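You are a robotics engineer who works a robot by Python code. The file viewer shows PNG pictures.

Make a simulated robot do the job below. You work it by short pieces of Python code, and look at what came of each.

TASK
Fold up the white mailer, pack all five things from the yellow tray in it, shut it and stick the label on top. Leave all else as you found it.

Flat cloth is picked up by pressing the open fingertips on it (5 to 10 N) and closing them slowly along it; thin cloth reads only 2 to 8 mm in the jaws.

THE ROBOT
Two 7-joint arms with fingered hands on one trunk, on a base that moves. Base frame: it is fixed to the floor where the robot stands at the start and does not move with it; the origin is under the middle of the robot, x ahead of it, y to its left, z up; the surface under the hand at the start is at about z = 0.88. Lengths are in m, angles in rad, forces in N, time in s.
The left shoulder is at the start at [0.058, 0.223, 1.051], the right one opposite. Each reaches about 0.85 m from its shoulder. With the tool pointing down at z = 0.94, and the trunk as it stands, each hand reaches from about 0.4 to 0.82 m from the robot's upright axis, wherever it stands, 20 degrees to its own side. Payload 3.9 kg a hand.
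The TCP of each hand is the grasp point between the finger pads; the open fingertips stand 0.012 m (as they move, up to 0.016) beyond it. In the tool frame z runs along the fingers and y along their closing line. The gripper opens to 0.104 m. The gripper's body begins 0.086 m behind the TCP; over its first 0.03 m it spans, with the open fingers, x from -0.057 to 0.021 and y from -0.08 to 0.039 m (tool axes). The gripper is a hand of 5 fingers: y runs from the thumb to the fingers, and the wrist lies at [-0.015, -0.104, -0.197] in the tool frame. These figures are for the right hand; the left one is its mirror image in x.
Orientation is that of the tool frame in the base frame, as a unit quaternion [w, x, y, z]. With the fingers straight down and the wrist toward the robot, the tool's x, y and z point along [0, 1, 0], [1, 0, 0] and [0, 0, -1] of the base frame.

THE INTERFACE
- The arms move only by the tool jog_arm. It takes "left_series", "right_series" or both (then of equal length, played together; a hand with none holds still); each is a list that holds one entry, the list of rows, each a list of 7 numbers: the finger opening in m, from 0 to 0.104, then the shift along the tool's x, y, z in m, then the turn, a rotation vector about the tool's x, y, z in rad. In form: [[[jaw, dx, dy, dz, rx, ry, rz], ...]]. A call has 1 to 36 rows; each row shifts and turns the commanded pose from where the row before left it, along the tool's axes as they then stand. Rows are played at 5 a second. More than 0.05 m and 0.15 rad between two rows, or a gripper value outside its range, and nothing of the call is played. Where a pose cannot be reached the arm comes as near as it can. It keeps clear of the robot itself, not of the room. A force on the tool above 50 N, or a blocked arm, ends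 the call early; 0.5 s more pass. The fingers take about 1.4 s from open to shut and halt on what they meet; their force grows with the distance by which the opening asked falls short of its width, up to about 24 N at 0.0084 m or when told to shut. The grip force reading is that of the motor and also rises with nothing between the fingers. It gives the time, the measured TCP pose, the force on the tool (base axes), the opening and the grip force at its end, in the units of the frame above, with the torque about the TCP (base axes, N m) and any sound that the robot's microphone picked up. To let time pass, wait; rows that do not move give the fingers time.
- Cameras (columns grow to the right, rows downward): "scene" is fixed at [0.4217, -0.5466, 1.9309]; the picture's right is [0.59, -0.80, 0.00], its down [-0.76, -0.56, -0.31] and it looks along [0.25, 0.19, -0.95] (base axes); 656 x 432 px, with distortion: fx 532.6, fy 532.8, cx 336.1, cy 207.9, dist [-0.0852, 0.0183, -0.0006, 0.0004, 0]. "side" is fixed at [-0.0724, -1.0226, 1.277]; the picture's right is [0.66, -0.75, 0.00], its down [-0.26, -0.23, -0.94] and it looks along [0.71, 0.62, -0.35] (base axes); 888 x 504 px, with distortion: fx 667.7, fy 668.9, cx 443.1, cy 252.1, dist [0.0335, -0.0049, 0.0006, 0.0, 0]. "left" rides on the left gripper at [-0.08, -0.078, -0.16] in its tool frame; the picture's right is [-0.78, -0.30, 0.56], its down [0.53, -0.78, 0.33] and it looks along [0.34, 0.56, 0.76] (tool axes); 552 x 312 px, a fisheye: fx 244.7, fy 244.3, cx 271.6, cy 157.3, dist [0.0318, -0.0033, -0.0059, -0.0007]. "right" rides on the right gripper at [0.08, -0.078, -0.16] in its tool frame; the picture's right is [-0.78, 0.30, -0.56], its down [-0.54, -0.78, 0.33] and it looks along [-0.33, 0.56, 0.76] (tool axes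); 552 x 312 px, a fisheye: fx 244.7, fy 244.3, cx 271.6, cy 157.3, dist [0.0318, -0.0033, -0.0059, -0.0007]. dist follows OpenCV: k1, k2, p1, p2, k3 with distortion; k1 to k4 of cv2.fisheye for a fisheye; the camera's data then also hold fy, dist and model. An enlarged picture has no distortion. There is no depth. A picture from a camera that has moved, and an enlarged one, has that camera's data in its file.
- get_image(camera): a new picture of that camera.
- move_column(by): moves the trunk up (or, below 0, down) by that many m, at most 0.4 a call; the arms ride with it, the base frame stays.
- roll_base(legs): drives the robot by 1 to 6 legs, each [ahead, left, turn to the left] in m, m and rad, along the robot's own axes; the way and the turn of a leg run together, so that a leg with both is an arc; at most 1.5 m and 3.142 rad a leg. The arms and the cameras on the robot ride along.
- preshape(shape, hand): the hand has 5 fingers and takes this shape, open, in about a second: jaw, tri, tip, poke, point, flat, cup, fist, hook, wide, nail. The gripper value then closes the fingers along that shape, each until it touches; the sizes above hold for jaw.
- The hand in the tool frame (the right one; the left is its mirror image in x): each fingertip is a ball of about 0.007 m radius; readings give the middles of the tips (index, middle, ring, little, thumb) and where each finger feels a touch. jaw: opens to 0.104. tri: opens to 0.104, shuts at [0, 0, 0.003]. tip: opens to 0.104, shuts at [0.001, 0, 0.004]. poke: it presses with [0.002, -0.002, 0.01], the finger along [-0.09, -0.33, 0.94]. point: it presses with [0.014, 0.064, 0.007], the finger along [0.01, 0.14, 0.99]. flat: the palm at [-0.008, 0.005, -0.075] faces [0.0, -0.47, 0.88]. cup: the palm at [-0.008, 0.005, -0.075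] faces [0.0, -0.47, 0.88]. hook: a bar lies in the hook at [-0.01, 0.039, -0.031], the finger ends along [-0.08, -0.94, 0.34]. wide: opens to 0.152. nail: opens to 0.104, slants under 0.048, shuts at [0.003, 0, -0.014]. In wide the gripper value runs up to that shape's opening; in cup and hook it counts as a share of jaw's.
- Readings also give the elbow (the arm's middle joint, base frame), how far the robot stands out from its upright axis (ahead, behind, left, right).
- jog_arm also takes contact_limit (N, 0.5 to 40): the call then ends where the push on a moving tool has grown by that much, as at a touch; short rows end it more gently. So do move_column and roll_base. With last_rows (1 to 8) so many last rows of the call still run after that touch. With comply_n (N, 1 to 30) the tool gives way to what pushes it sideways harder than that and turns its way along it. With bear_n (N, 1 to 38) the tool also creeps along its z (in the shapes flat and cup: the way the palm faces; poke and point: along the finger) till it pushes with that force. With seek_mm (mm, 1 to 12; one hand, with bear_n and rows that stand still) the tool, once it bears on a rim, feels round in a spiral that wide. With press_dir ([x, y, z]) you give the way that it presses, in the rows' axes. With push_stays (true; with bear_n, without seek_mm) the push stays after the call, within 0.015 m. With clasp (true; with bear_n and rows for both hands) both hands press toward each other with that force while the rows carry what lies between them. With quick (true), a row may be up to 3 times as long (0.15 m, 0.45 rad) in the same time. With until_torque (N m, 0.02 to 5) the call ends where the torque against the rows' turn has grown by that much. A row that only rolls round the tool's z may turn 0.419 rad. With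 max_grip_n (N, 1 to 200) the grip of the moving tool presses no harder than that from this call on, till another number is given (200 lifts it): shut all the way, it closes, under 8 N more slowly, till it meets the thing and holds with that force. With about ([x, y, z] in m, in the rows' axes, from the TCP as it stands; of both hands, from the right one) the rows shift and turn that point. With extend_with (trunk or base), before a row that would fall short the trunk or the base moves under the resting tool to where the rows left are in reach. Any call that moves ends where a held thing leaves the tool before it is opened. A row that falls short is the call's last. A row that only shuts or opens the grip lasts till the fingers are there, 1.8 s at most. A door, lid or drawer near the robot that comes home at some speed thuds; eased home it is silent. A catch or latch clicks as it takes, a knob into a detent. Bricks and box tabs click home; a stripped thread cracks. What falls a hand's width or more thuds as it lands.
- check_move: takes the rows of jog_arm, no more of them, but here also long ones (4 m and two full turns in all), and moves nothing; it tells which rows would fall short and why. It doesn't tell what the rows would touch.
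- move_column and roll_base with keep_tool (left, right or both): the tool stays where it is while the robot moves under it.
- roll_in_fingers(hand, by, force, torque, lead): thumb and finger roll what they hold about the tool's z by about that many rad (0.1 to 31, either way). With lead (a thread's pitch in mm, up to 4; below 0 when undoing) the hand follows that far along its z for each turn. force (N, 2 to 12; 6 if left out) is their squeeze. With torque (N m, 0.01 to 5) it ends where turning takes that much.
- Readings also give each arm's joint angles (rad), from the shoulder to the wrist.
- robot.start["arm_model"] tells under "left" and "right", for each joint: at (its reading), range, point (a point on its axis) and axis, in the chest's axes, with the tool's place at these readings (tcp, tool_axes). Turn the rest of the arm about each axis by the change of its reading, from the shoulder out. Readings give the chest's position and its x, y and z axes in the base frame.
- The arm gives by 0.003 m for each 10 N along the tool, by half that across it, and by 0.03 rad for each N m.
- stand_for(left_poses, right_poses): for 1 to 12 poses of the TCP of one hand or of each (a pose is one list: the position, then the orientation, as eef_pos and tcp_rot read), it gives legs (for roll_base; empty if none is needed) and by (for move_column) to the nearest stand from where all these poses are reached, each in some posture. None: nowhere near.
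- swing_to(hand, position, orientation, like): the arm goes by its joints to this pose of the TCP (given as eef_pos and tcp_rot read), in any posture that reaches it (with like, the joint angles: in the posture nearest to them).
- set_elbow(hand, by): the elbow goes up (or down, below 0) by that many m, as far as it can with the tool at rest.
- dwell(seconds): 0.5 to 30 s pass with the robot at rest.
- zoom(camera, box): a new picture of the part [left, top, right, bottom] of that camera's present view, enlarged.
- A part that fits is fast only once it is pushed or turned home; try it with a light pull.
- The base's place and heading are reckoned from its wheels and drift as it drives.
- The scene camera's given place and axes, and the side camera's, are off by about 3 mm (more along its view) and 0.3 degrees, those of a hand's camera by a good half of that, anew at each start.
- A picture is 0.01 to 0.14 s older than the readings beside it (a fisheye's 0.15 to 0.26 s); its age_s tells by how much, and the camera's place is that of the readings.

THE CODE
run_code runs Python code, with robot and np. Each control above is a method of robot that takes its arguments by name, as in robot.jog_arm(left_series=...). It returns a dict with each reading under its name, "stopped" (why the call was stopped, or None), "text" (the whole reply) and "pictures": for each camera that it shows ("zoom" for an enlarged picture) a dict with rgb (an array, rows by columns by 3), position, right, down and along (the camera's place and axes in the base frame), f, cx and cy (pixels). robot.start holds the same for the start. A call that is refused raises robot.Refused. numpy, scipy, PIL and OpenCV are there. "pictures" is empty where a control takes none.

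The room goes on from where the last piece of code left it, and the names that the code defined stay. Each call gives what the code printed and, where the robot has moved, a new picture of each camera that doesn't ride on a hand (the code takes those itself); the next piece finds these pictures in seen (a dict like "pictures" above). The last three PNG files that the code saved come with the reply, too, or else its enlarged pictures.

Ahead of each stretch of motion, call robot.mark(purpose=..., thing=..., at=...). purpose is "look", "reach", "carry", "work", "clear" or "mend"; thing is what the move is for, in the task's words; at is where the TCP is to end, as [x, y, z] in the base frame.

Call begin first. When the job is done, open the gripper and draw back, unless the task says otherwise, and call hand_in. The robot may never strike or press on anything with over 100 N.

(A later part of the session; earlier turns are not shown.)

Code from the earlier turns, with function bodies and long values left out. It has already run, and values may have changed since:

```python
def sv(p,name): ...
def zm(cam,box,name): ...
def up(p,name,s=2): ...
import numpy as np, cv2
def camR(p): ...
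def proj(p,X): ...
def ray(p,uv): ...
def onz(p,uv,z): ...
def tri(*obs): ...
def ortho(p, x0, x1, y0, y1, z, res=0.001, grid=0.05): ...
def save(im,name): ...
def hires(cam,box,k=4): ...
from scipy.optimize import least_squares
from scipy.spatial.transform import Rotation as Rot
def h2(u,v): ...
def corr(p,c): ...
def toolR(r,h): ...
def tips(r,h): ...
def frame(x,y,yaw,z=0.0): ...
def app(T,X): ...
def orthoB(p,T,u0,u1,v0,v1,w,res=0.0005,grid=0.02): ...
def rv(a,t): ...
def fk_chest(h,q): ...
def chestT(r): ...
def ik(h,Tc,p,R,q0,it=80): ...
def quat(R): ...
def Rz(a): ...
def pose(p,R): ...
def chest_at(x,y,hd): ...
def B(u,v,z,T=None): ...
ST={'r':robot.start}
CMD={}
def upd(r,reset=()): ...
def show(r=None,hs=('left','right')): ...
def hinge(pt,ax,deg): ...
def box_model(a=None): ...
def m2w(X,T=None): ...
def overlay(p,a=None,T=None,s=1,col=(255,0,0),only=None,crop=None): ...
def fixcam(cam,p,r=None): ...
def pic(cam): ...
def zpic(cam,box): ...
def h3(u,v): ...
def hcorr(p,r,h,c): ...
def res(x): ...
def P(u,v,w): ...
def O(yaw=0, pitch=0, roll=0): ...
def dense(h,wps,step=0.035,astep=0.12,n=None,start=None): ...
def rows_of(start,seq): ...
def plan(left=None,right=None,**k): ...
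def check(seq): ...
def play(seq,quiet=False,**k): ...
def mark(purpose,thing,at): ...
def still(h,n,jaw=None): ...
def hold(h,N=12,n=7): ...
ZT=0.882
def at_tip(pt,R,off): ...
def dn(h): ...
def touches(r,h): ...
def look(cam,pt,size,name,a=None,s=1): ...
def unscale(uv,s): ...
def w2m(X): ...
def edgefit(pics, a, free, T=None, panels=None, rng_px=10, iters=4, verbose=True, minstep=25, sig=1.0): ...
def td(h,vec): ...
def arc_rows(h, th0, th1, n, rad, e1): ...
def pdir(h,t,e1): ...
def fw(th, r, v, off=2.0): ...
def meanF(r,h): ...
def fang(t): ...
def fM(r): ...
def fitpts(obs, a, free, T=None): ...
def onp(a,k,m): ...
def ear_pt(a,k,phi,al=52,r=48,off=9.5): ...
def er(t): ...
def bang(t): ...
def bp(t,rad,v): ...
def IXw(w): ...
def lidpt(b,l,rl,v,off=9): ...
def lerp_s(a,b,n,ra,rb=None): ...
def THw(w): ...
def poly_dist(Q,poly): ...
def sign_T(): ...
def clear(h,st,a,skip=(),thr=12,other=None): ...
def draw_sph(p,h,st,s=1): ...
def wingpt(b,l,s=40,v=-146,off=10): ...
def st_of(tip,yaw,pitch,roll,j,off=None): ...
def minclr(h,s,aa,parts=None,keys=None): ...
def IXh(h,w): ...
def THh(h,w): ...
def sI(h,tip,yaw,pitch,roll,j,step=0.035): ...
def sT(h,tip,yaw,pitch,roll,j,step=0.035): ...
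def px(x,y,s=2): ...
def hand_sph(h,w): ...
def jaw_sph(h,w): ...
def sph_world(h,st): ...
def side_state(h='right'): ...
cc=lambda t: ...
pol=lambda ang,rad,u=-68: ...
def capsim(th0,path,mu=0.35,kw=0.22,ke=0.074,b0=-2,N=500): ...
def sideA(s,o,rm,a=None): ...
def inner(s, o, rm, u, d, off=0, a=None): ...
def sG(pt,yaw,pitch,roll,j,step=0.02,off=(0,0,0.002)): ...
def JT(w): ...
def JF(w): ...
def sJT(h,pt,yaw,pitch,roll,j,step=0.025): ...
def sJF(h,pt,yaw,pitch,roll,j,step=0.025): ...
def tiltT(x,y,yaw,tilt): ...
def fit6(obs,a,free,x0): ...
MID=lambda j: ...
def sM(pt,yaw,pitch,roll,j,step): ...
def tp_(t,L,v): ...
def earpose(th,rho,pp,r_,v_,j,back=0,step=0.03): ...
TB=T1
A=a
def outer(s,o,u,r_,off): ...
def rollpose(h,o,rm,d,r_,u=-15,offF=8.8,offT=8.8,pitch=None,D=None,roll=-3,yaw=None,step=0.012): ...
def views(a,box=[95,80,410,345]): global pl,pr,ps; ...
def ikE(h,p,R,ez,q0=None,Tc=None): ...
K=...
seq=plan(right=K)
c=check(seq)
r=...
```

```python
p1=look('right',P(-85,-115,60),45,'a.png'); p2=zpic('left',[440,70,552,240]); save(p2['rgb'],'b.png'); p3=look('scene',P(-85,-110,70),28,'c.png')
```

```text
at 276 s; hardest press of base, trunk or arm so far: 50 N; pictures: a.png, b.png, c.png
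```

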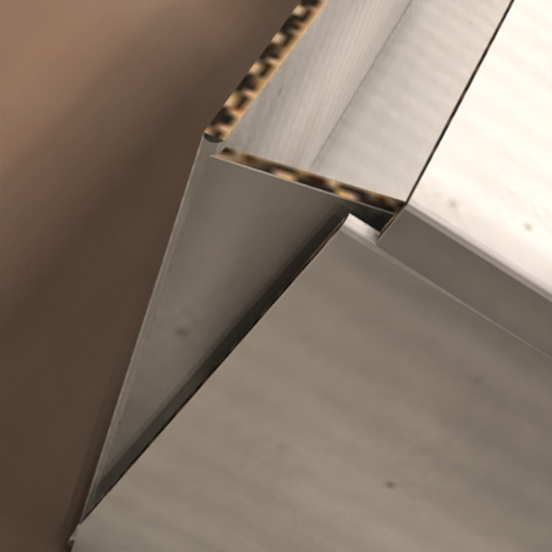

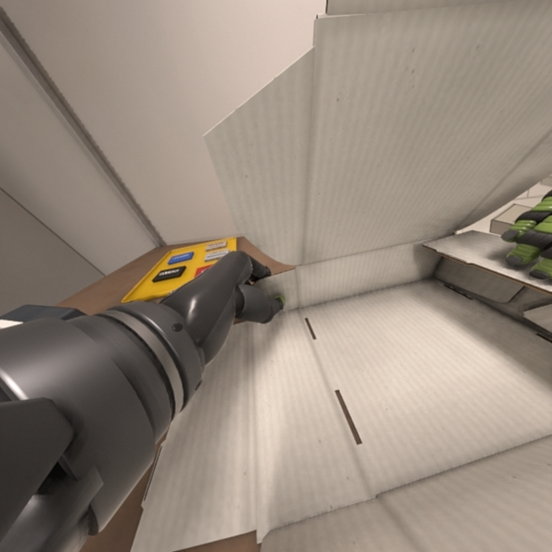

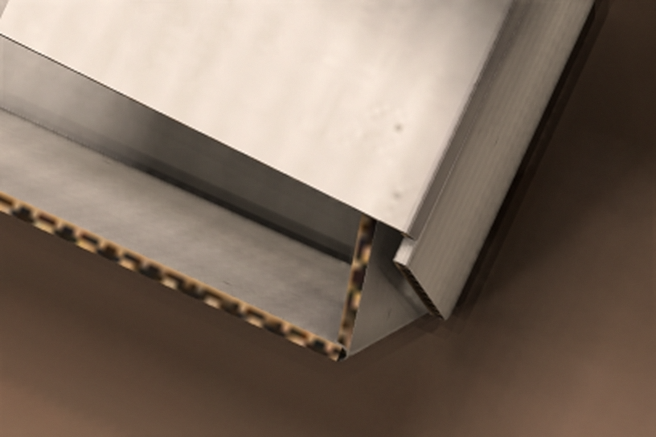

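```python
K=[rollpose('right',90,rm,57,r_,step=0.005) for rm,r_ in [(104,50),(118,43)]]
seq=plan(right=K); c=check(seq)
if 'every row' in c['text']:
    r=play(seq,contact_limit=12); print(r['right_elbow']); r=robot.dwell(seconds=0.5); upd(r); show(r); print(touches(r,'right'))
    p1=look('right',P(-85,-115,60),60,'a.png'); p2=zpic('left',[440,70,552,240]); save(p2['rgb'],'b.png'); p3=look('scene',P(-70,-100,70),40,'c.png')
```

```text
4 rows; every row is in reach
right fingertips at the last pose, as now bent (base frame): [[0.515, -0.337, 0.943], [0.531, -0.332, 0.944], [0.548, -0.33, 0.947], [0.562, -0.328, 0.962], [0.538, -0.409, 0.922]]
t 277.8 stopped stopped in row 4 (right hand): the force on the tool changed by as much as was asked; the commanded pose now lies on the row's line, as far along as the tool got
  | right joints allow a turn about the tool's z of: [3.84, -2.618]
  | hardest press of base, trunk or arm so far: 50 N
  | stops so far: 1
  | stopped in row 4 (right hand): the force on the tool changed by as much as was asked; the commanded pose now lies on the row's line, as far along as the tool got
right uvz [-16.8 -99.3 955.2] F [-1.5 -3.3  5.5] w 0.0557 gf 4.6 jaw q [ 1.66  1.02 -1.32  1.88  2.2  -0.91 -0.78] cmd-meas [0. 0. 0.] 0.0
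    idx [-22.5 -64.3 964.7] mid [ -6.8 -62.2 966.5] thumb [ -18.2 -129.2  940.2] {'right_touch': [[0.0091, 0.0375, 0.0116], [-0.0073, 0.0368, 0.0129], None, None, [0.0014, -0.028, 0.006]]}
[0.4429, -0.8063, 1.0473]
t 278.3 stopped None
  | hardest press of base, trunk or arm so far: 50 N
  | stops so far: 1
left uvz [ 83.4 152.3 916.9] F [-0.1  1.9  0.9] w 0.0069 gf 24.4 jaw q [ 1.25  0.91 -1.01  1.92  0.89 -0.81  1.13] cmd-meas [ 0.2 -1.9 -5.4] 0.4
    idx [ 92.9 146.7 920.8] mid [ 93.  159.  912.9] thumb [ 80.8 151.2 915.6] {'left_touch': [[-0.0072, 0.0059, 0.0018], [0.0081, 0.0041, -0.0002], None, None, [-0.0001, 0.0015, 0.0025]]}
right uvz [-17.5 -98.3 956.2] F [-0.1 -0.6  6. ] w 0.0546 gf 3.0 jaw q [ 1.66  1.02 -1.32  1.88  2.2  -0.91 -0.78] cmd-meas [ 0.7 -1.1 -1. ] 0.3
    idx [-23.2 -63.1 965.5] mid [ -6.6 -62.7 967.4] thumb [ -18.2 -129.2  941.1] {'right_touch': [[0.0089, 0.0366, 0.0108], [-0.0071, 0.0361, 0.0121], None, None, [0.0012, -0.0286, 0.005]]}
{'idx': [-25.7, -60.0, 77.1], 'mid': [-9.6, -60.4, 76.5], 'th': [-18.5, -123.0, 59.0]}
at 278 s; hardest press of base, trunk or arm so far: 50 N; pictures: scene, side, a.png, b.png, c.png
```

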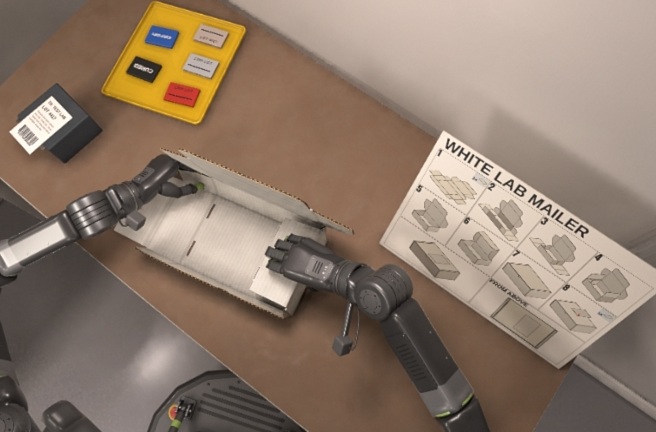

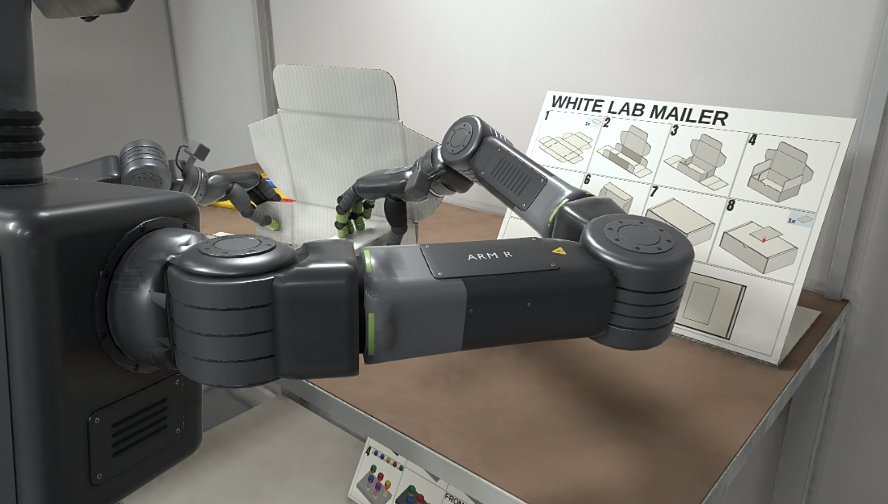

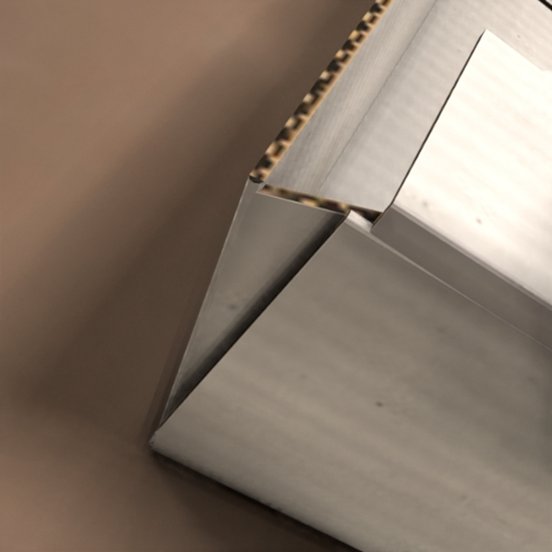

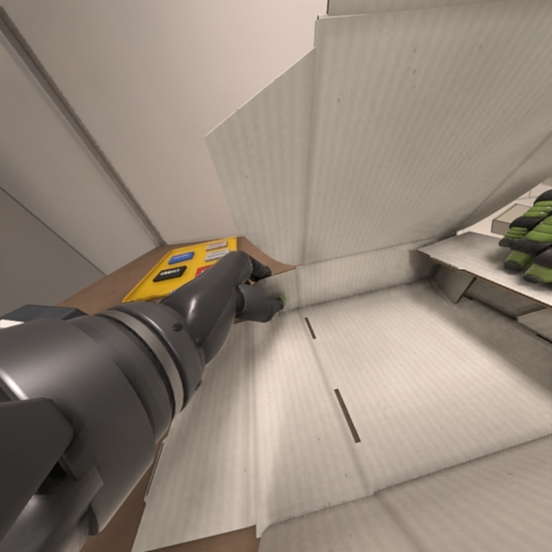

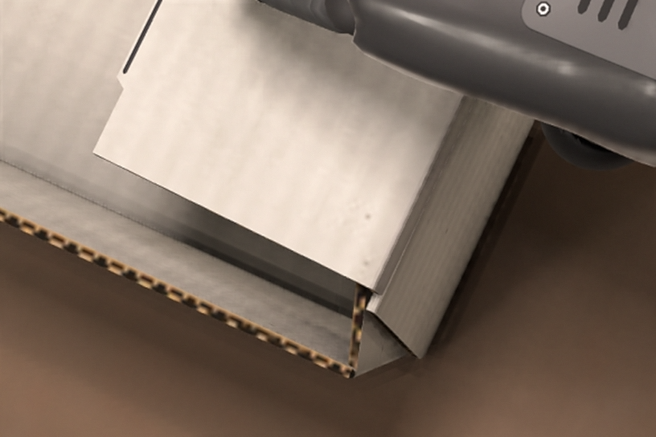

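```python
upd(ST['r'],['right']); CMD['right'][2]=0.058
K0=rollpose('right',85,91,56,58,step=0.005)
mark('mend','white mailer: free the front right ear',K0[0])
r=play(plan(right=[K0])); print(touches(r,'right'))
K=[rollpose('right',86,rm,56,r_,step=0.004) for rm,r_ in [(100,55),(110,50)]]
mark('work','white mailer: roll the right inner wall in',K[-1][0])
r=play(plan(right=K)); r=robot.dwell(seconds=0.5); upd(r); show(r); print(touches(r,'right'))
p1=look('right',P(-85,-115,60),60,'a.png'); p2=zpic('left',[440,70,552,240]); save(p2['rgb'],'b.png'); p3=look('scene',P(-70,-100,70),40,'c.png')
```

```text
t 280.0 stopped None
  | right joints allow a turn about the tool's z of: [0.524, -2.618]
  | hardest press of base, trunk or arm so far: 50 N
  | stops so far: 1
right uvz [ -18.  -107.8  957.1] F [ 0.5 -0.1  1.7] w 0.0626 gf 0.0 jaw q [ 1.53  1.08 -1.23  1.88  2.36 -0.86 -0.96] cmd-meas [-0.2 -0.4  2.8] 0.3
    idx [-23.5 -72.6 972.4] mid [ -6.6 -72.6 973.8] thumb [ -17.5 -140.8  934.4] {'right_touch': [None, [-0.0071, 0.0389, 0.0133], None, None, None]}
{'mid': [-10.3, -67.7, 83.5]}
t 281.2 stopped None
  | right joints allow a turn about the tool's z of: [3.142, -2.618]
  | hardest press of base, trunk or arm so far: 50 N
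  | stops so far: 1
right uvz [ -17.7 -105.   953.7] F [ 0.9  3.7 18. ] w 0.0643 gf 0.1 jaw q [ 1.64  1.04 -1.32  1.88  2.23 -0.9  -0.83] cmd-meas [-0.5 -0.3 -7.7] 1.7
    idx [-23.3 -66.4 965.2] mid [ -6.1 -64.4 967.4] thumb [ -17.2 -139.   936.3] {'right_touch': [[0.0078, 0.0399, 0.0101], [-0.0074, 0.0416, 0.0128], None, None, None]}
t 281.8 stopped None
  | hardest press of base, trunk or arm so far: 50 N
  | stops so far: 1
left uvz [ 82.  153.4 915.5] F [-0.4 -2.9  2.1] w 0.0071 gf 24.1 jaw q [ 1.25  0.9  -1.01  1.92  0.88 -0.81  1.13] cmd-meas [ 1.6 -3.1 -4. ] 0.6
    idx [ 91.5 147.9 919.5] mid [ 90.9 160.6 911.2] thumb [ 79.5 153.  915.4] {'left_touch': [[-0.0062, 0.006, 0.0027], [0.0094, 0.0021, -0.0004], None, None, [-0.0003, 0.0015, 0.0019]]}
right uvz [ -18.6 -102.2  953.8] F [ 1.1  7.2 19.8] w 0.0617 gf 0.0 jaw q [ 1.64  1.04 -1.32  1.88  2.23 -0.9  -0.83] cmd-meas [ 0.4 -3.  -7.8] 1.9
    idx [-24.1 -65.1 964.8] mid [ -7.1 -63.9 966.4] thumb [ -18.2 -136.2  936.3] {'right_touch': [[0.009, 0.0391, 0.01], [-0.0066, 0.0392, 0.0119], None, None, None]}
{'idx': [-26.9, -62.1, 77.2], 'mid': [-11.2, -61.6, 76.4]}
at 282 s; hardest press of base, trunk or arm so far: 50 N; pictures: scene, side, a.png, b.png, c.png
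```

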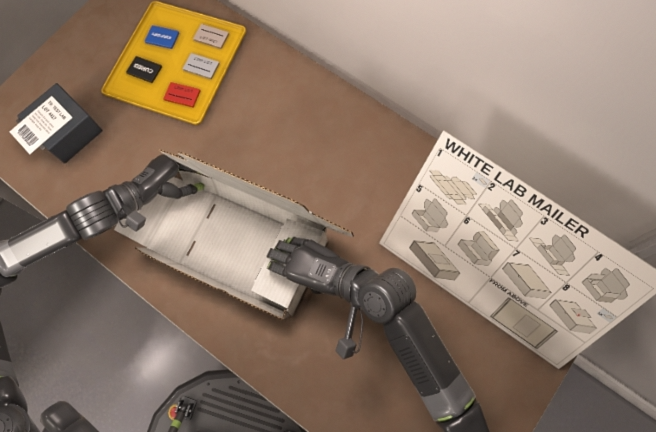

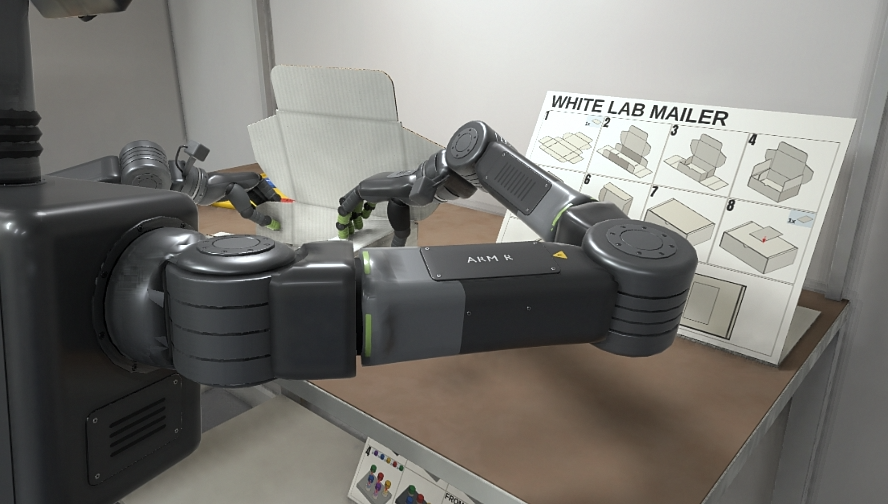

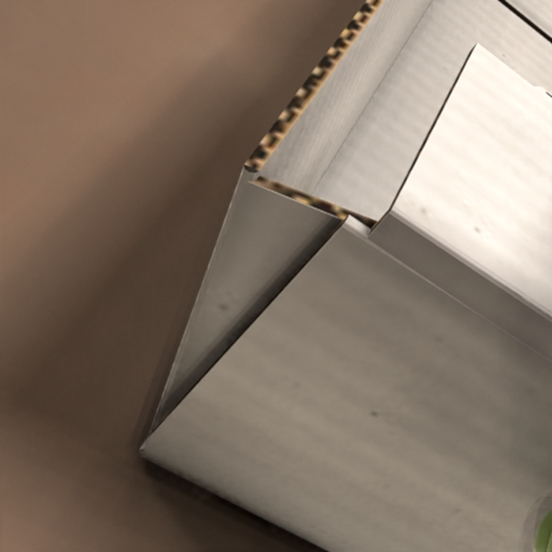

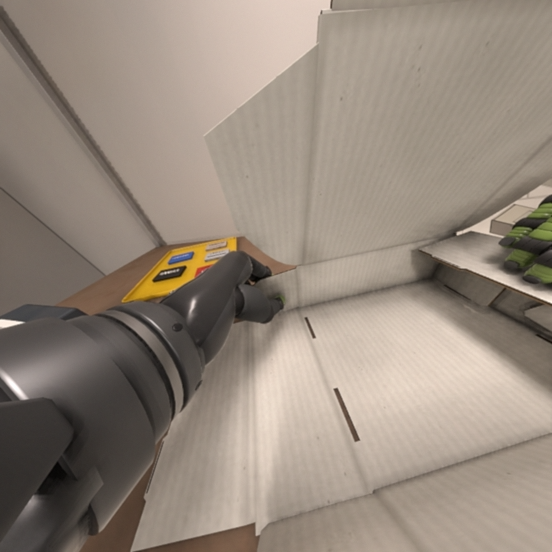

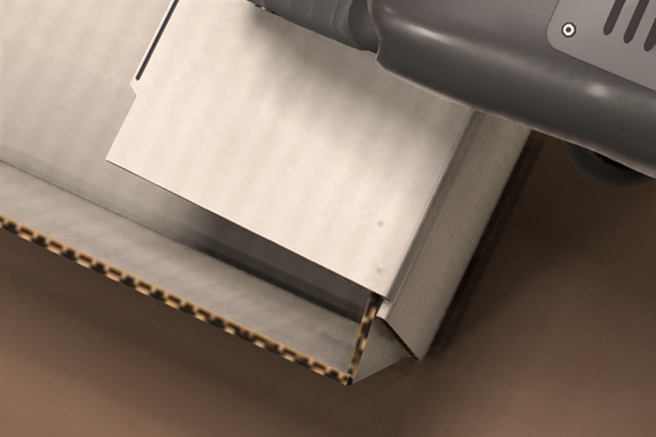

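```python
def JI(j): return np.array([0.006,j/2+0.007,0.003])
def sJI(h,pt,yaw,pitch,roll,j,step=0.02): R=O(yaw,pitch,roll); return [at_tip(pt,R,JI(j)*[1 if h=='right' else -1,1,1]),R,j,step]
ps=zpic('scene',[95,80,410,345]); T1,a=edgefit([ps],A,['x','y','yaw'],panels=['slotl1','slotl-1','il'],rng_px=6); print(w2m(np.r_[T1[:2,3],ZT]))
Aj=sideA('r',90,92,dict(A,f=76,efr=100))
W=[sJI('right',P(-23,-69,90),86,27,-4,0.075,0.006),sJI('right',P(-22,-70,90),70,19,-6,0.098),sJI('right',P(-22,-70,90),45,15,-8,0.104),sJI('right',P(-22,-70,90),22,16,-10,0.1)]
seq=plan(right=W,astep=0.13)
for s in seq['right']: print(np.round(w2m(s[0]+s[1]@JT(s[2]))),round(s[2],3),clear('right',s,Aj,thr=8))
W2=[sJI('right',P(-22,-70,89),22,22,-12,0.066)]
print(np.round(w2m(W2[0][0]+W2[0][1]@JT(0.066))),[minclr('right',W2[0],dict(Aj,f=f),['thumb','blob']).get('f') for f in (84,88,92)])
c=check(plan(right=W+W2))
```

```text
{'x': 0.5234, 'y': -0.268, 'yaw': 11.8555} n 43 inl 41 med 0.09
[-0.69798186  1.43655015  0.        ]
[ -20. -144.   50.] 0.068 [('fing', 'ir', -4)]
[ -24. -152.   50.] 0.077 [('fing', 'ir', 2)]
[ -35. -163.   52.] 0.086 [('fing', 'ir', 2)]
[ -49. -171.   53.] 0.095 [('fing', 'ir', 2)]
[ -62. -170.   55.] 0.099 [('fing', 'ir', 2)]
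[ -76. -166.   57.] 0.101 [('fing', 'ir', 2)]
[ -89. -160.   59.] 0.103 [('fing', 'ir', 2)]
[-101. -154.   60.] 0.104 [('fing', 'ir', 2)]
[-110. -143.   60.] 0.102 [('fing', 'ir', 2)]
[-117. -131.   60.] 0.101 [('fing', 'ir', 2)]
[-122. -117.   59.] 0.1 [('fing', 'ir', 2)]
[ -89. -104.   60.] [-8, -3, 1]
14 rows; right hand would fall short: row 11, 13 (row 11: joint 4 at its end (1 is at the shoulder); short by 0.004 m and 0.052 rad; the last pose is in reach with the trunk moved by 0.05 m; with extend_with the robot looks for a place from which the rows are in reach)
right fingertips at the last pose, as now bent (base frame): [[0.518, -0.344, 0.966], [0.528, -0.357, 0.97], [0.532, -0.373, 0.976], [0.536, -0.385, 0.991], [0.463, -0.39, 0.94]]
at 282 s; hardest press of base, trunk or arm so far: 50 N; pictures: scene, side, 520_zoom.png
```

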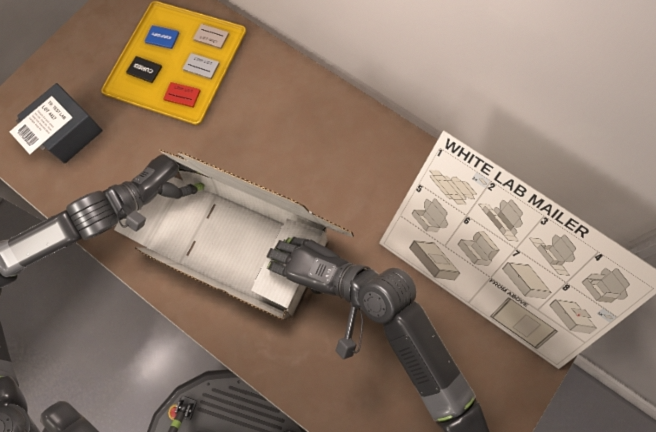

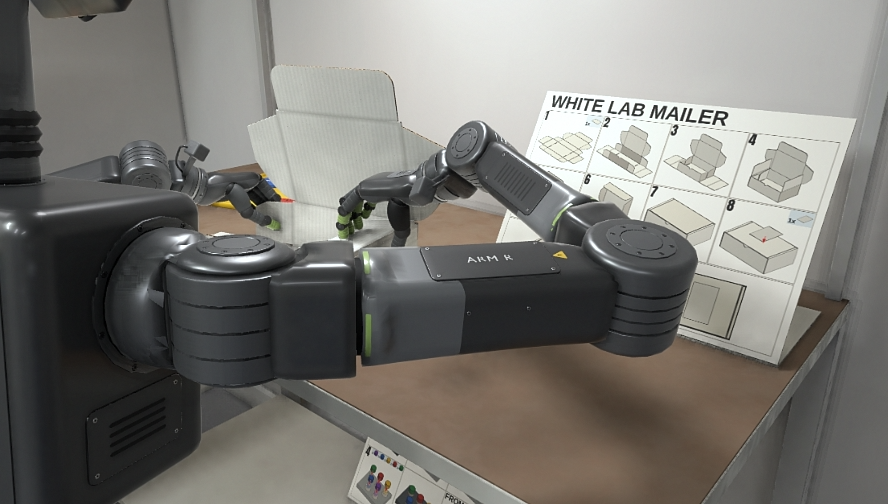

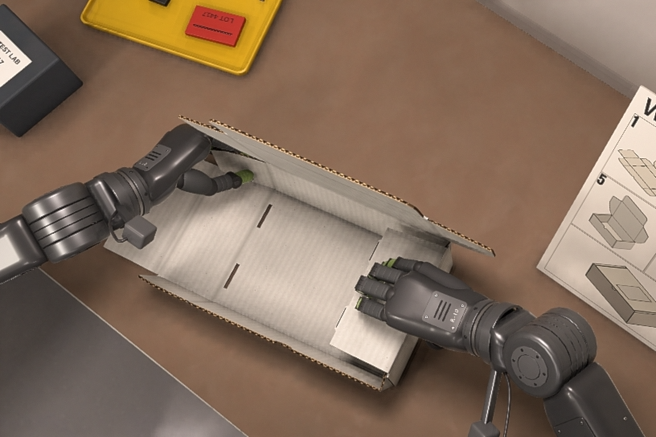

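```python
TB=T1; du,dv=TB[:3,0],TB[:3,1]; show(hs=('right',))
W=[sJI('right',P(-21,-69,90),87,27,-4,0.072,0.006),sJI('right',P(-20,-70,90),70,17,-5,0.094),sJI('right',P(-20,-70,90),47,12,-5,0.102),sJI('right',P(-20,-70,90),27,11,-6,0.1)]
seq=plan(right=W,astep=0.13)
for s in seq['right']: print(np.round(w2m(s[0]+s[1]@JT(s[2]))),round(s[2],3),clear('right',s,Aj,thr=8))
W2=[sJI('right',P(-20,-70,89),27,16,-8,0.068,0.02)]
print(np.round(w2m(W2[0][0]+W2[0][1]@JT(0.068))),[minclr('right',W2[0],dict(Aj,f=f),['thumb','blob']).get('f') for f in (84,88,92)])
W3=[sJI('right',P(-20,-72,75),27,14,-18,0.066,0.02)]
c=check(plan(right=W+W2+W3))
```

```text
t 281.8 stopped None
  | hardest press of base, trunk or arm so far: 50 N
  | stops so far: 1
right uvz [ -15.1 -104.1  953.8] F [ 0.9  7.3 19.8] w 0.0617 gf 0.0 jaw q [ 1.64  1.04 -1.32  1.88  2.23 -0.9  -0.83] cmd-meas [ 0.5 -3.  -7.8] 1.9
    idx [-21.6 -67.1 964.8] mid [ -4.7 -65.5 966.4] thumb [ -13.9 -138.   936.3] {'right_touch': [[0.009, 0.0391, 0.01], [-0.0066, 0.0392, 0.0119], None, None, None]}
[ -16. -143.   51.] 0.066 [('fing', 'ir', -5)]
[ -20. -148.   52.] 0.074 [('fing', 'ir', 2)]
[ -30. -157.   54.] 0.081 [('fing', 'ir', 3)]
[ -42. -166.   57.] 0.089 [('fing', 'ir', 2)]
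[ -54. -169.   59.] 0.095 [('fing', 'ir', 2)]
[ -66. -166.   62.] 0.097 [('fing', 'ir', 2)]
[ -80. -163.   64.] 0.099 [('fing', 'ir', 2)]
[ -92. -158.   66.] 0.102 [('fing', 'ir', 2)]
[-102. -150.   67.] 0.101 [('fing', 'ir', 2)]
[-111. -139.   68.] 0.101 [('fing', 'ir', 2)]
[-118. -126.   69.] 0.1 [('fing', 'ir', 2)]
[ -88. -111.   67.] [-9, -5, 0]
15 rows; every row is in reach
right fingertips at the last pose, as now bent (base frame): [[0.517, -0.345, 0.953], [0.528, -0.357, 0.958], [0.533, -0.372, 0.967], [0.538, -0.38, 0.982], [0.463, -0.396, 0.937]]
at 282 s; hardest press of base, trunk or arm so far: 50 N; pictures: scene, side
```

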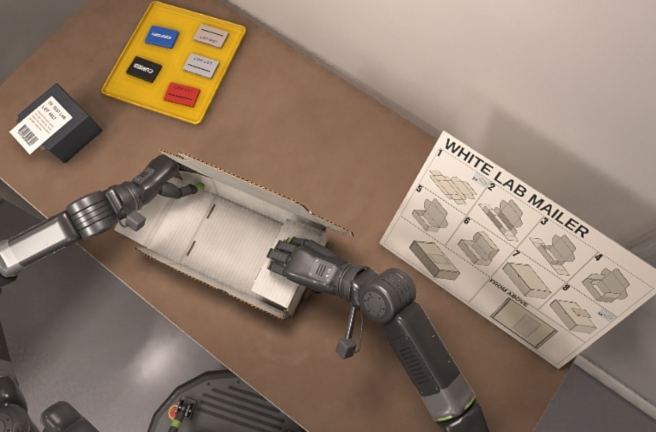

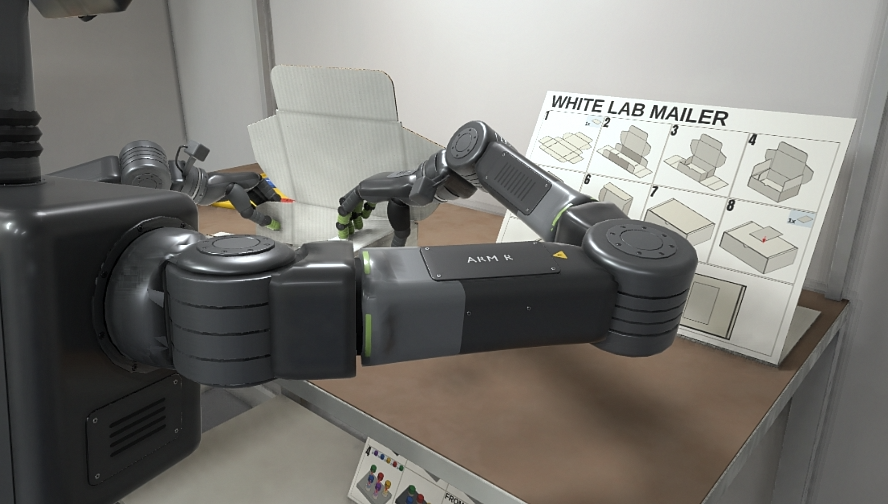

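```python
W[-1]=sJI('right',P(-20,-70,90),23,11,-4,0.098)
W2=[sJI('right',P(-20,-70,89),23,16,-6,0.066,0.02)]
c=check(plan(right=W+W2))
if 'every row' in c['text']:
    mark('mend','white mailer: front wall upright',W2[-1][0])
    r=play(plan(right=W,astep=0.13)); print(r['right_elbow'],touches(r,'right'))
    p1=look('right',P(-85,-115,60),80,'a.png'); p2=zpic('left',[440,70,552,240]); save(p2['rgb'],'b.png'); p3=look('scene',P(-50,-100,70),50,'c.png')
```

```text
14 rows; every row is in reach
right fingertips at the last pose, as now bent (base frame): [[0.516, -0.343, 0.967], [0.527, -0.356, 0.969], [0.533, -0.372, 0.974], [0.539, -0.383, 0.987], [0.46, -0.39, 0.947]]
t 284.8 stopped None
  | right joints allow a turn about the tool's z of: [1.571, -4.189]
  | hardest press of base, trunk or arm so far: 50 N
  | stops so far: 1
right uvz [-69.6 -97.2 962.5] F [1.2 0.2 1.5] w 0.0963 gf 0.1 jaw q [ 2.03  0.8  -1.51  2.46  1.07 -1.5   1.4 ] cmd-meas [0.7 0.2 2.2] 0.7
    idx [-21.1 -69.7 969.9] mid [-13.1 -84.7 970.3] thumb [-120.2 -119.6  949.8] {'right_touch': [None, [-0.0116, 0.0584, 0.0128], None, None, None]}
[0.4691, -0.7428, 1.1292] {'mid': [-10.0, -85.0, 80.4]}
at 285 s; hardest press of base, trunk or arm so far: 50 N; pictures: scene, side, a.png, b.png, c.png
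```

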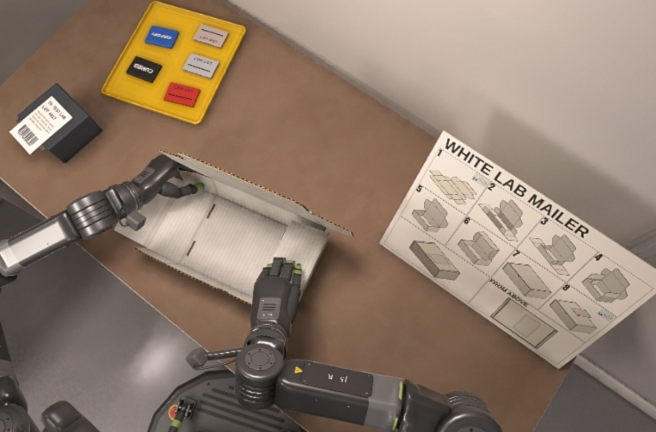

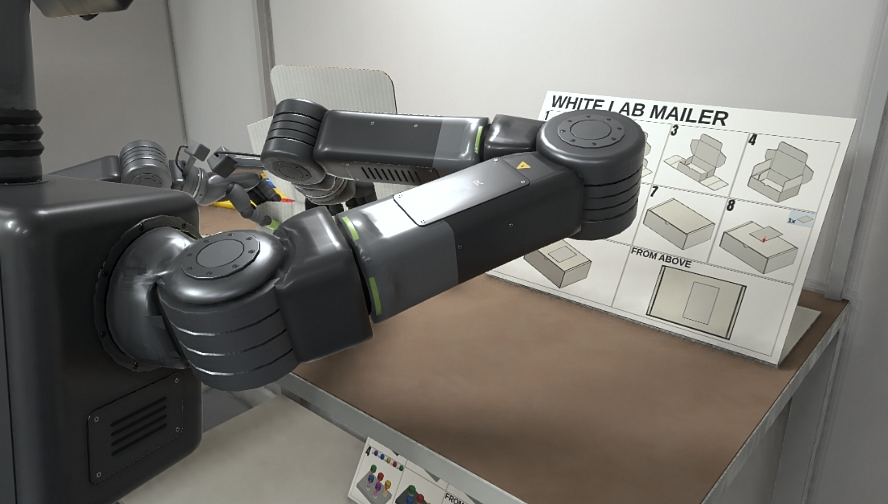

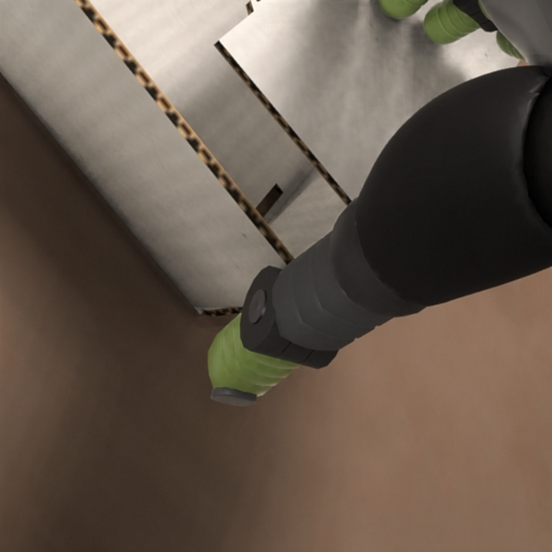

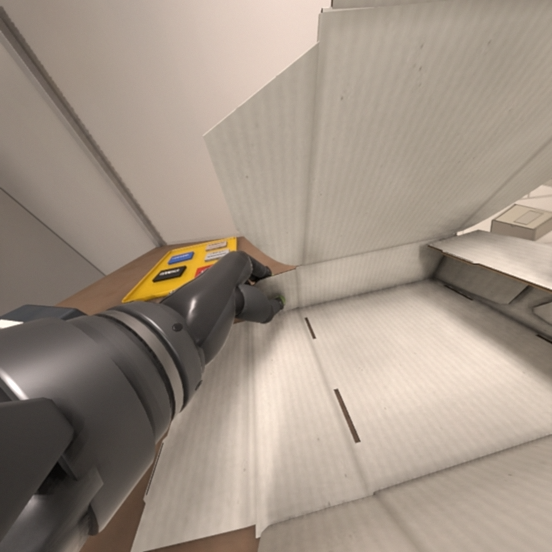

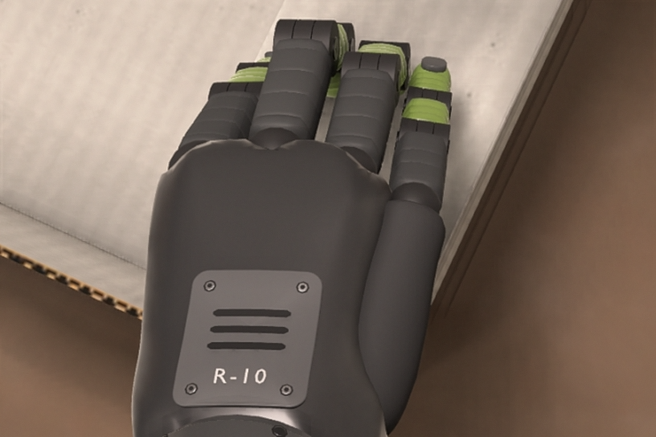

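```python
ps=zpic('scene',[230,180,380,330])
T1,a=fitpts([(p1,'ir',(-75.8,-288),np.array([217,43.])),(p2,'ir',(75.8,-288),np.array([427,243.]))],sideA('r',78,98),['or','ir'])
save(overlay(ps,a,s=2),'a.png'); save(overlay(p1,dict(a,f=74),s=1),'b.png'); save(overlay(p2,a,s=1),'c.png'); print(np.round(w2m(onp(a,'ir',(0,-288,0)))))
```

```text
{'or': 82.6723, 'ir': 46.6616} res mm [5.7 3.2]
[  0. -55.  82.]
at 285 s; hardest press of base, trunk or arm so far: 50 N; pictures: a.png, b.png, c.png
```

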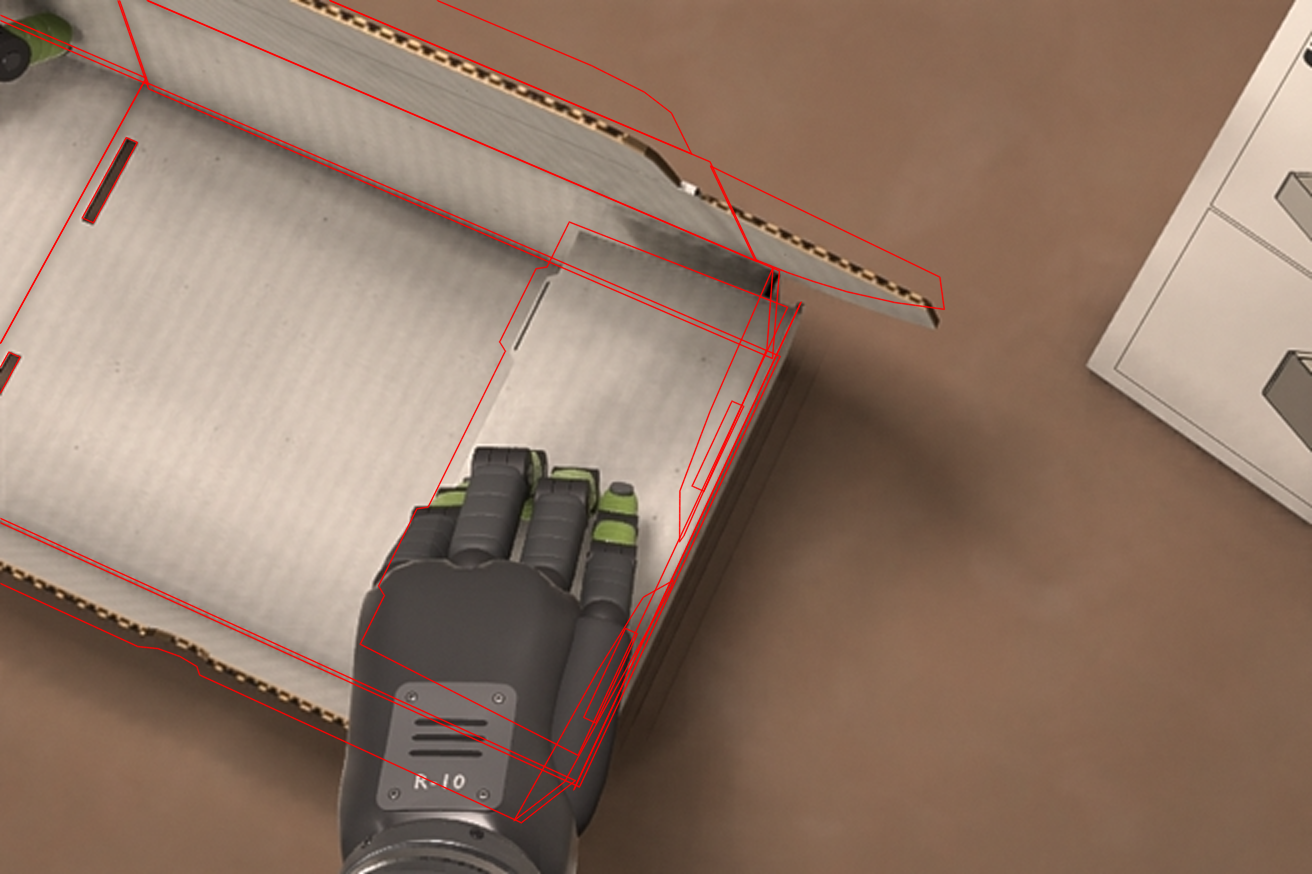

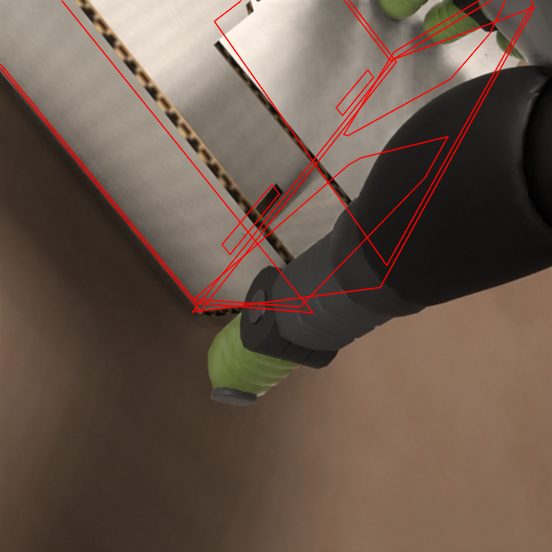

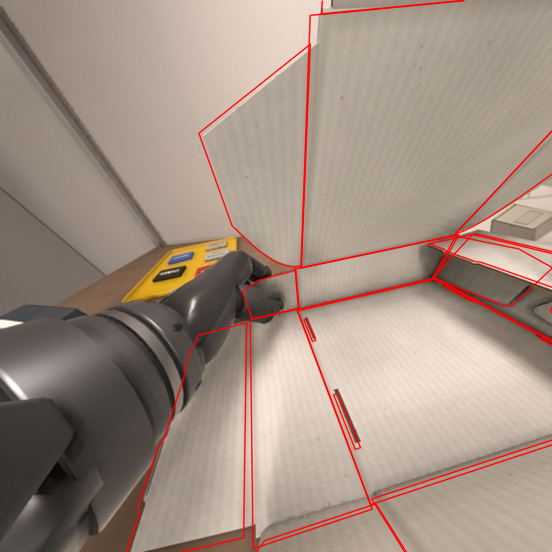

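```python
W2=[sJI('right',P(-20,-70,89),22,15,-6,0.067,0.02)]
seq=plan(right=W2); s0=CMD['right']; s1=W2[0]
seq={'right':[sJI('right',P(-20,-70,90-f),23-f,11+4*f,-4-2*f,0.098-0.031*f)[:3] for f in np.linspace(0,1,6)[1:]]}
seq['right']+=[sJI('right',P(-20,-70-4*f,89-11*f),22-2*f,15-4*f,-6-7*f,0.067-0.002*f)[:3] for f in np.linspace(0,1,4)[1:]]
c=check(seq)
if 'every row' in c['text']:
    r=play(seq); r=robot.dwell(seconds=0.5); upd(r); show(r); print(touches(r,'right'))
    p1=look('right',P(-85,-115,60),80,'a.png'); p2=zpic('left',[440,70,552,240]); save(p2['rgb'],'b.png'); ps=zpic('scene',[180,150,400,370]); save(overlay(ps,sideA('r',82,110,dict(A,f=90)),s=2),'c.png')
```

```text
8 rows; every row is in reach
right fingertips at the last pose, as now bent (base frame): [[0.532, -0.337, 0.96], [0.542, -0.351, 0.963], [0.548, -0.366, 0.97], [0.548, -0.378, 0.99], [0.441, -0.401, 0.941]]
t 287.7 stopped None
  | right joints allow a turn about the tool's z of: [1.571, -4.363]
  | hardest press of base, trunk or arm so far: 50 N
  | stops so far: 1
right uvz [-56.  -93.8 954. ] F [1.7 0.4 1.7] w 0.0667 gf 0.1 jaw q [ 2.04  0.64 -1.58  2.4   1.02 -1.68  1.44] cmd-meas [0.6 1.4 2.7] 0.5
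    idx [-20.6 -75.9 956.1] mid [-13.8 -90.1 960.7] thumb [ -92.2 -108.2  944.1] {'right_touch': [None, [-0.0067, 0.0415, 0.0125], None, None, None]}
t 288.2 stopped None
  | hardest press of base, trunk or arm so far: 50 N
  | stops so far: 1
left uvz [ 79.6 154.6 915.5] F [0.3 0.5 0.9] w 0.0072 gf 23.7 jaw q [ 1.25  0.91 -1.01  1.92  0.88 -0.81  1.13] cmd-meas [ 0.8 -3.4 -4. ] 0.4
    idx [ 89.8 147.4 919.4] mid [ 87.8 165.1 910.7] thumb [ 76.9 152.7 914.7] {'left_touch': [[-0.0076, 0.0061, 0.0013], [0.0104, 0.0032, 0.0007], None, None, [0.0009, 0.0, 0.0019]]}
right uvz [-56.  -93.8 954. ] F [0.9 1.  1.3] w 0.0659 gf 0.0 jaw q [ 2.04  0.64 -1.58  2.4   1.02 -1.68  1.44] cmd-meas [0.6 1.4 2.7] 0.5
    idx [-20.6 -75.9 956.2] mid [-15.3 -91.3 960. ] thumb [ -92.2 -108.1  944. ] {'right_touch': [None, [-0.0069, 0.0389, 0.0124], None, None, None]}
{'mid': [-15.0, -88.8, 69.4]}
at 288 s; hardest press of base, trunk or arm so far: 50 N; pictures: scene, side, a.png, b.png, c.png
```

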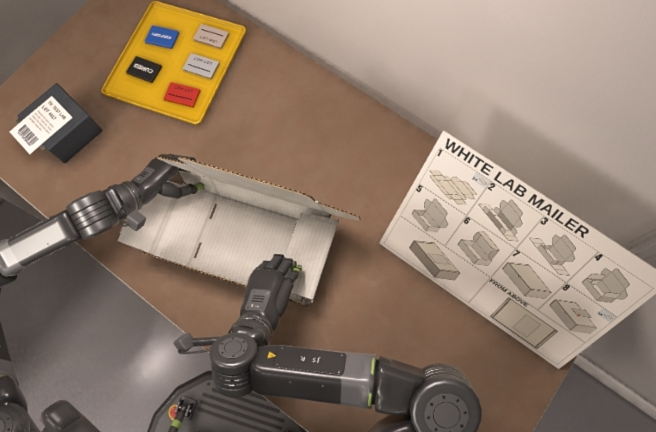

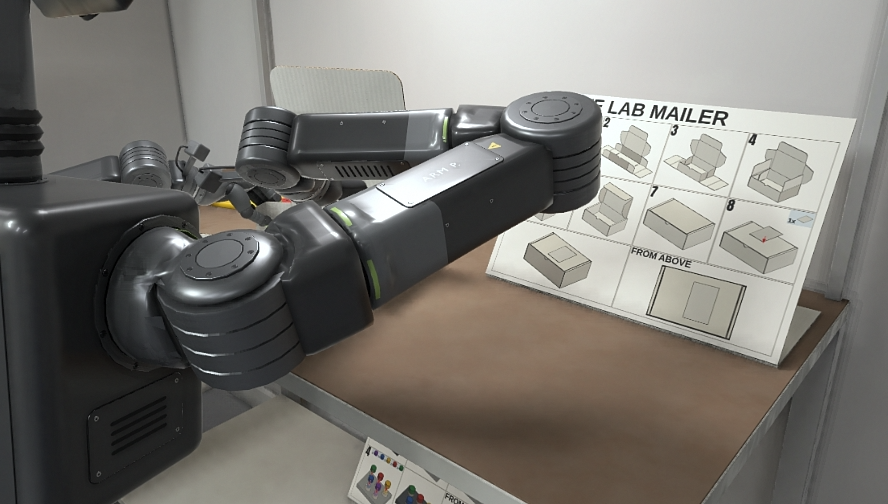

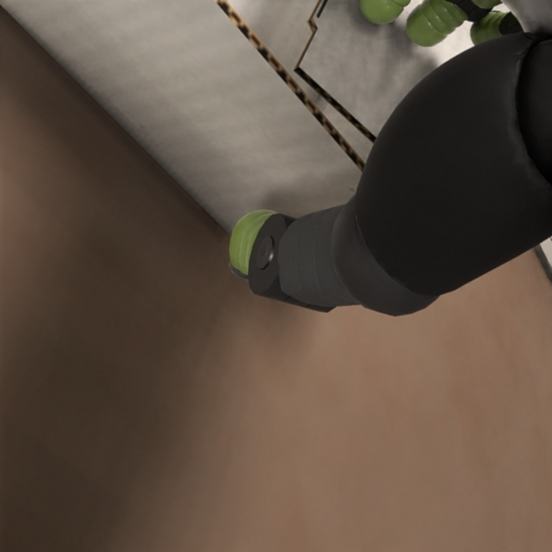

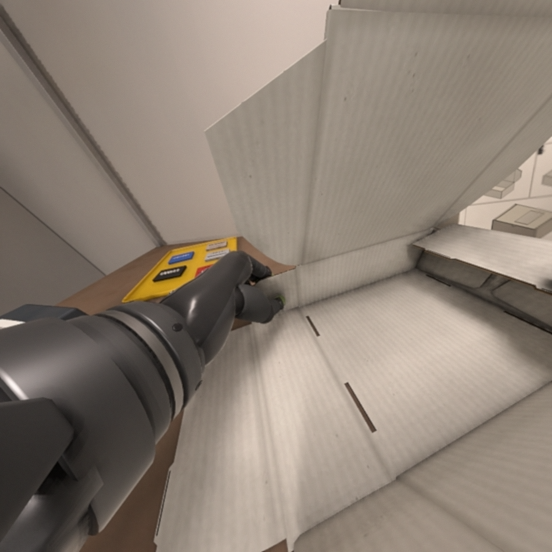

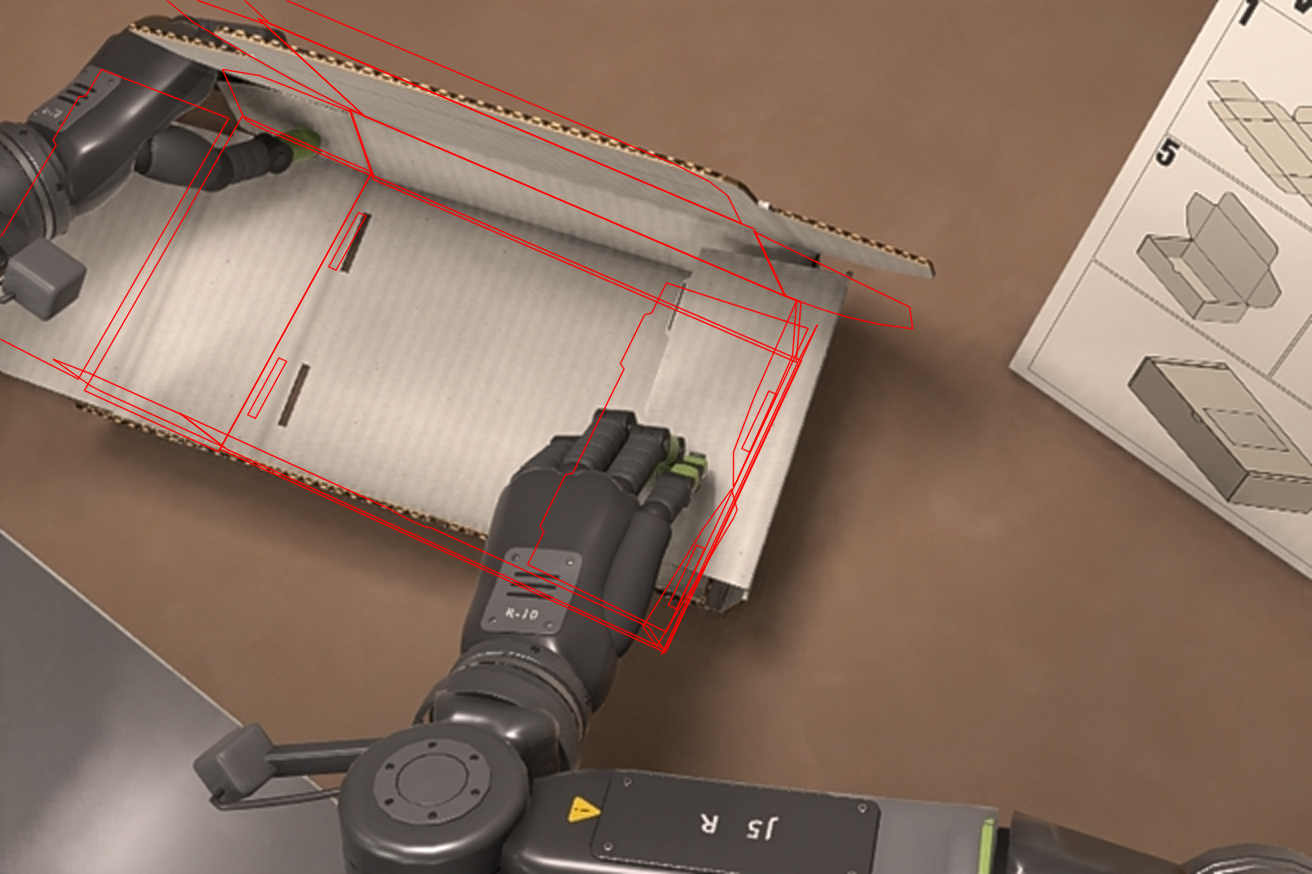

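```python
obs=[(ps,'slotl1',(60,119.5),px(368,215)),(ps,'slotl1',(27,119.5),px(345,271)),(ps,'slotl-1',(-27,119.5),px(306,365)),(ps,'slotl-1',(-60,119.5),px(282,426)),(ps,'or',(83,-205),px(851,272)),(ps,'or',(-83,-205),px(747,598)),(ps,'ir',(75.8,-288),px(701,248)),(ps,'wr',(290,-184.2),px(931,262)),(ps,'b',(160,-123.7),px(818,256)),
     (p1,'ir',(-75.8,-288),np.array([297,68.])),(p2,'ir',(75.8,-288),np.array([411,245.])),(p2,'slotl-1',(-60,119.5),np.array([374,431.])),(p2,'slotl-1',(-27,119.5),np.array([346,383.]))]
T1,a=fitpts(obs,sideA('r',78,110,dict(A,f=82)),['x','y','yaw','or','ir','b','lid'])
T1,a=edgefit([ps],a,['f'],T=T1,panels=['f','efl'],rng_px=12)
TB=T1; A=a; du,dv=TB[:3,0],TB[:3,1]; show(); print(np.round(w2m(onp(a,'ir',(0,-288,0)))),np.round(w2m(onp(a,'ir',(0,-211,0)))))
save(overlay(ps,a,s=2),'a.png'); save(overlay(p1,a,s=1),'b.png'); p4=zpic('left',[470,90,552,190]); save(p4['rgb'],'c.png')
```

```text
{'x': 0.5419, 'y': -0.2732, 'yaw': 18.4524, 'or': 76.3069, 'ir': 57.3928, 'b': 87.0402, 'lid': 14.6311} res mm [2.3 1.8 1.3 2.  2.6 1.1 2.4 0.4 0.2 3.3 2.  6.2 4.5]
{'f': 81.4568} n 33 inl 31 med 0.66
t 288.2 stopped None
  | hardest press of base, trunk or arm so far: 50 N
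  | stops so far: 1
left uvz [ 80.9 155.1 915.5] F [0.4 0.5 0.9] w 0.0072 gf 23.7 jaw q [ 1.25  0.91 -1.01  1.92  0.88 -0.81  1.13] cmd-meas [ 0.4 -3.5 -4. ] 0.4
    idx [ 90.2 146.8 919.4] mid [ 90.3 164.6 910.7] thumb [ 78.  153.5 914.7] {'left_touch': [[-0.0076, 0.0061, 0.0013], [0.0104, 0.0032, 0.0007], None, None, [0.0009, 0.0, 0.0019]]}
right uvz [-82.3 -76.  954. ] F [1.  0.9 1.3] w 0.0659 gf 0.0 jaw q [ 2.04  0.64 -1.58  2.4   1.02 -1.68  1.44] cmd-meas [0.8 1.3 2.7] 0.5
    idx [-45.1 -62.3 956.2] mid [-41.6 -78.2 960. ] thumb [-119.9  -86.1  944. ] {'right_touch': [None, [-0.0069, 0.0389, 0.0124], None, None, None]}
[  0. -64.  67.] [   0. -141.   78.]
at 288 s; hardest press of base, trunk or arm so far: 50 N; pictures: a.png, b.png, c.png
```

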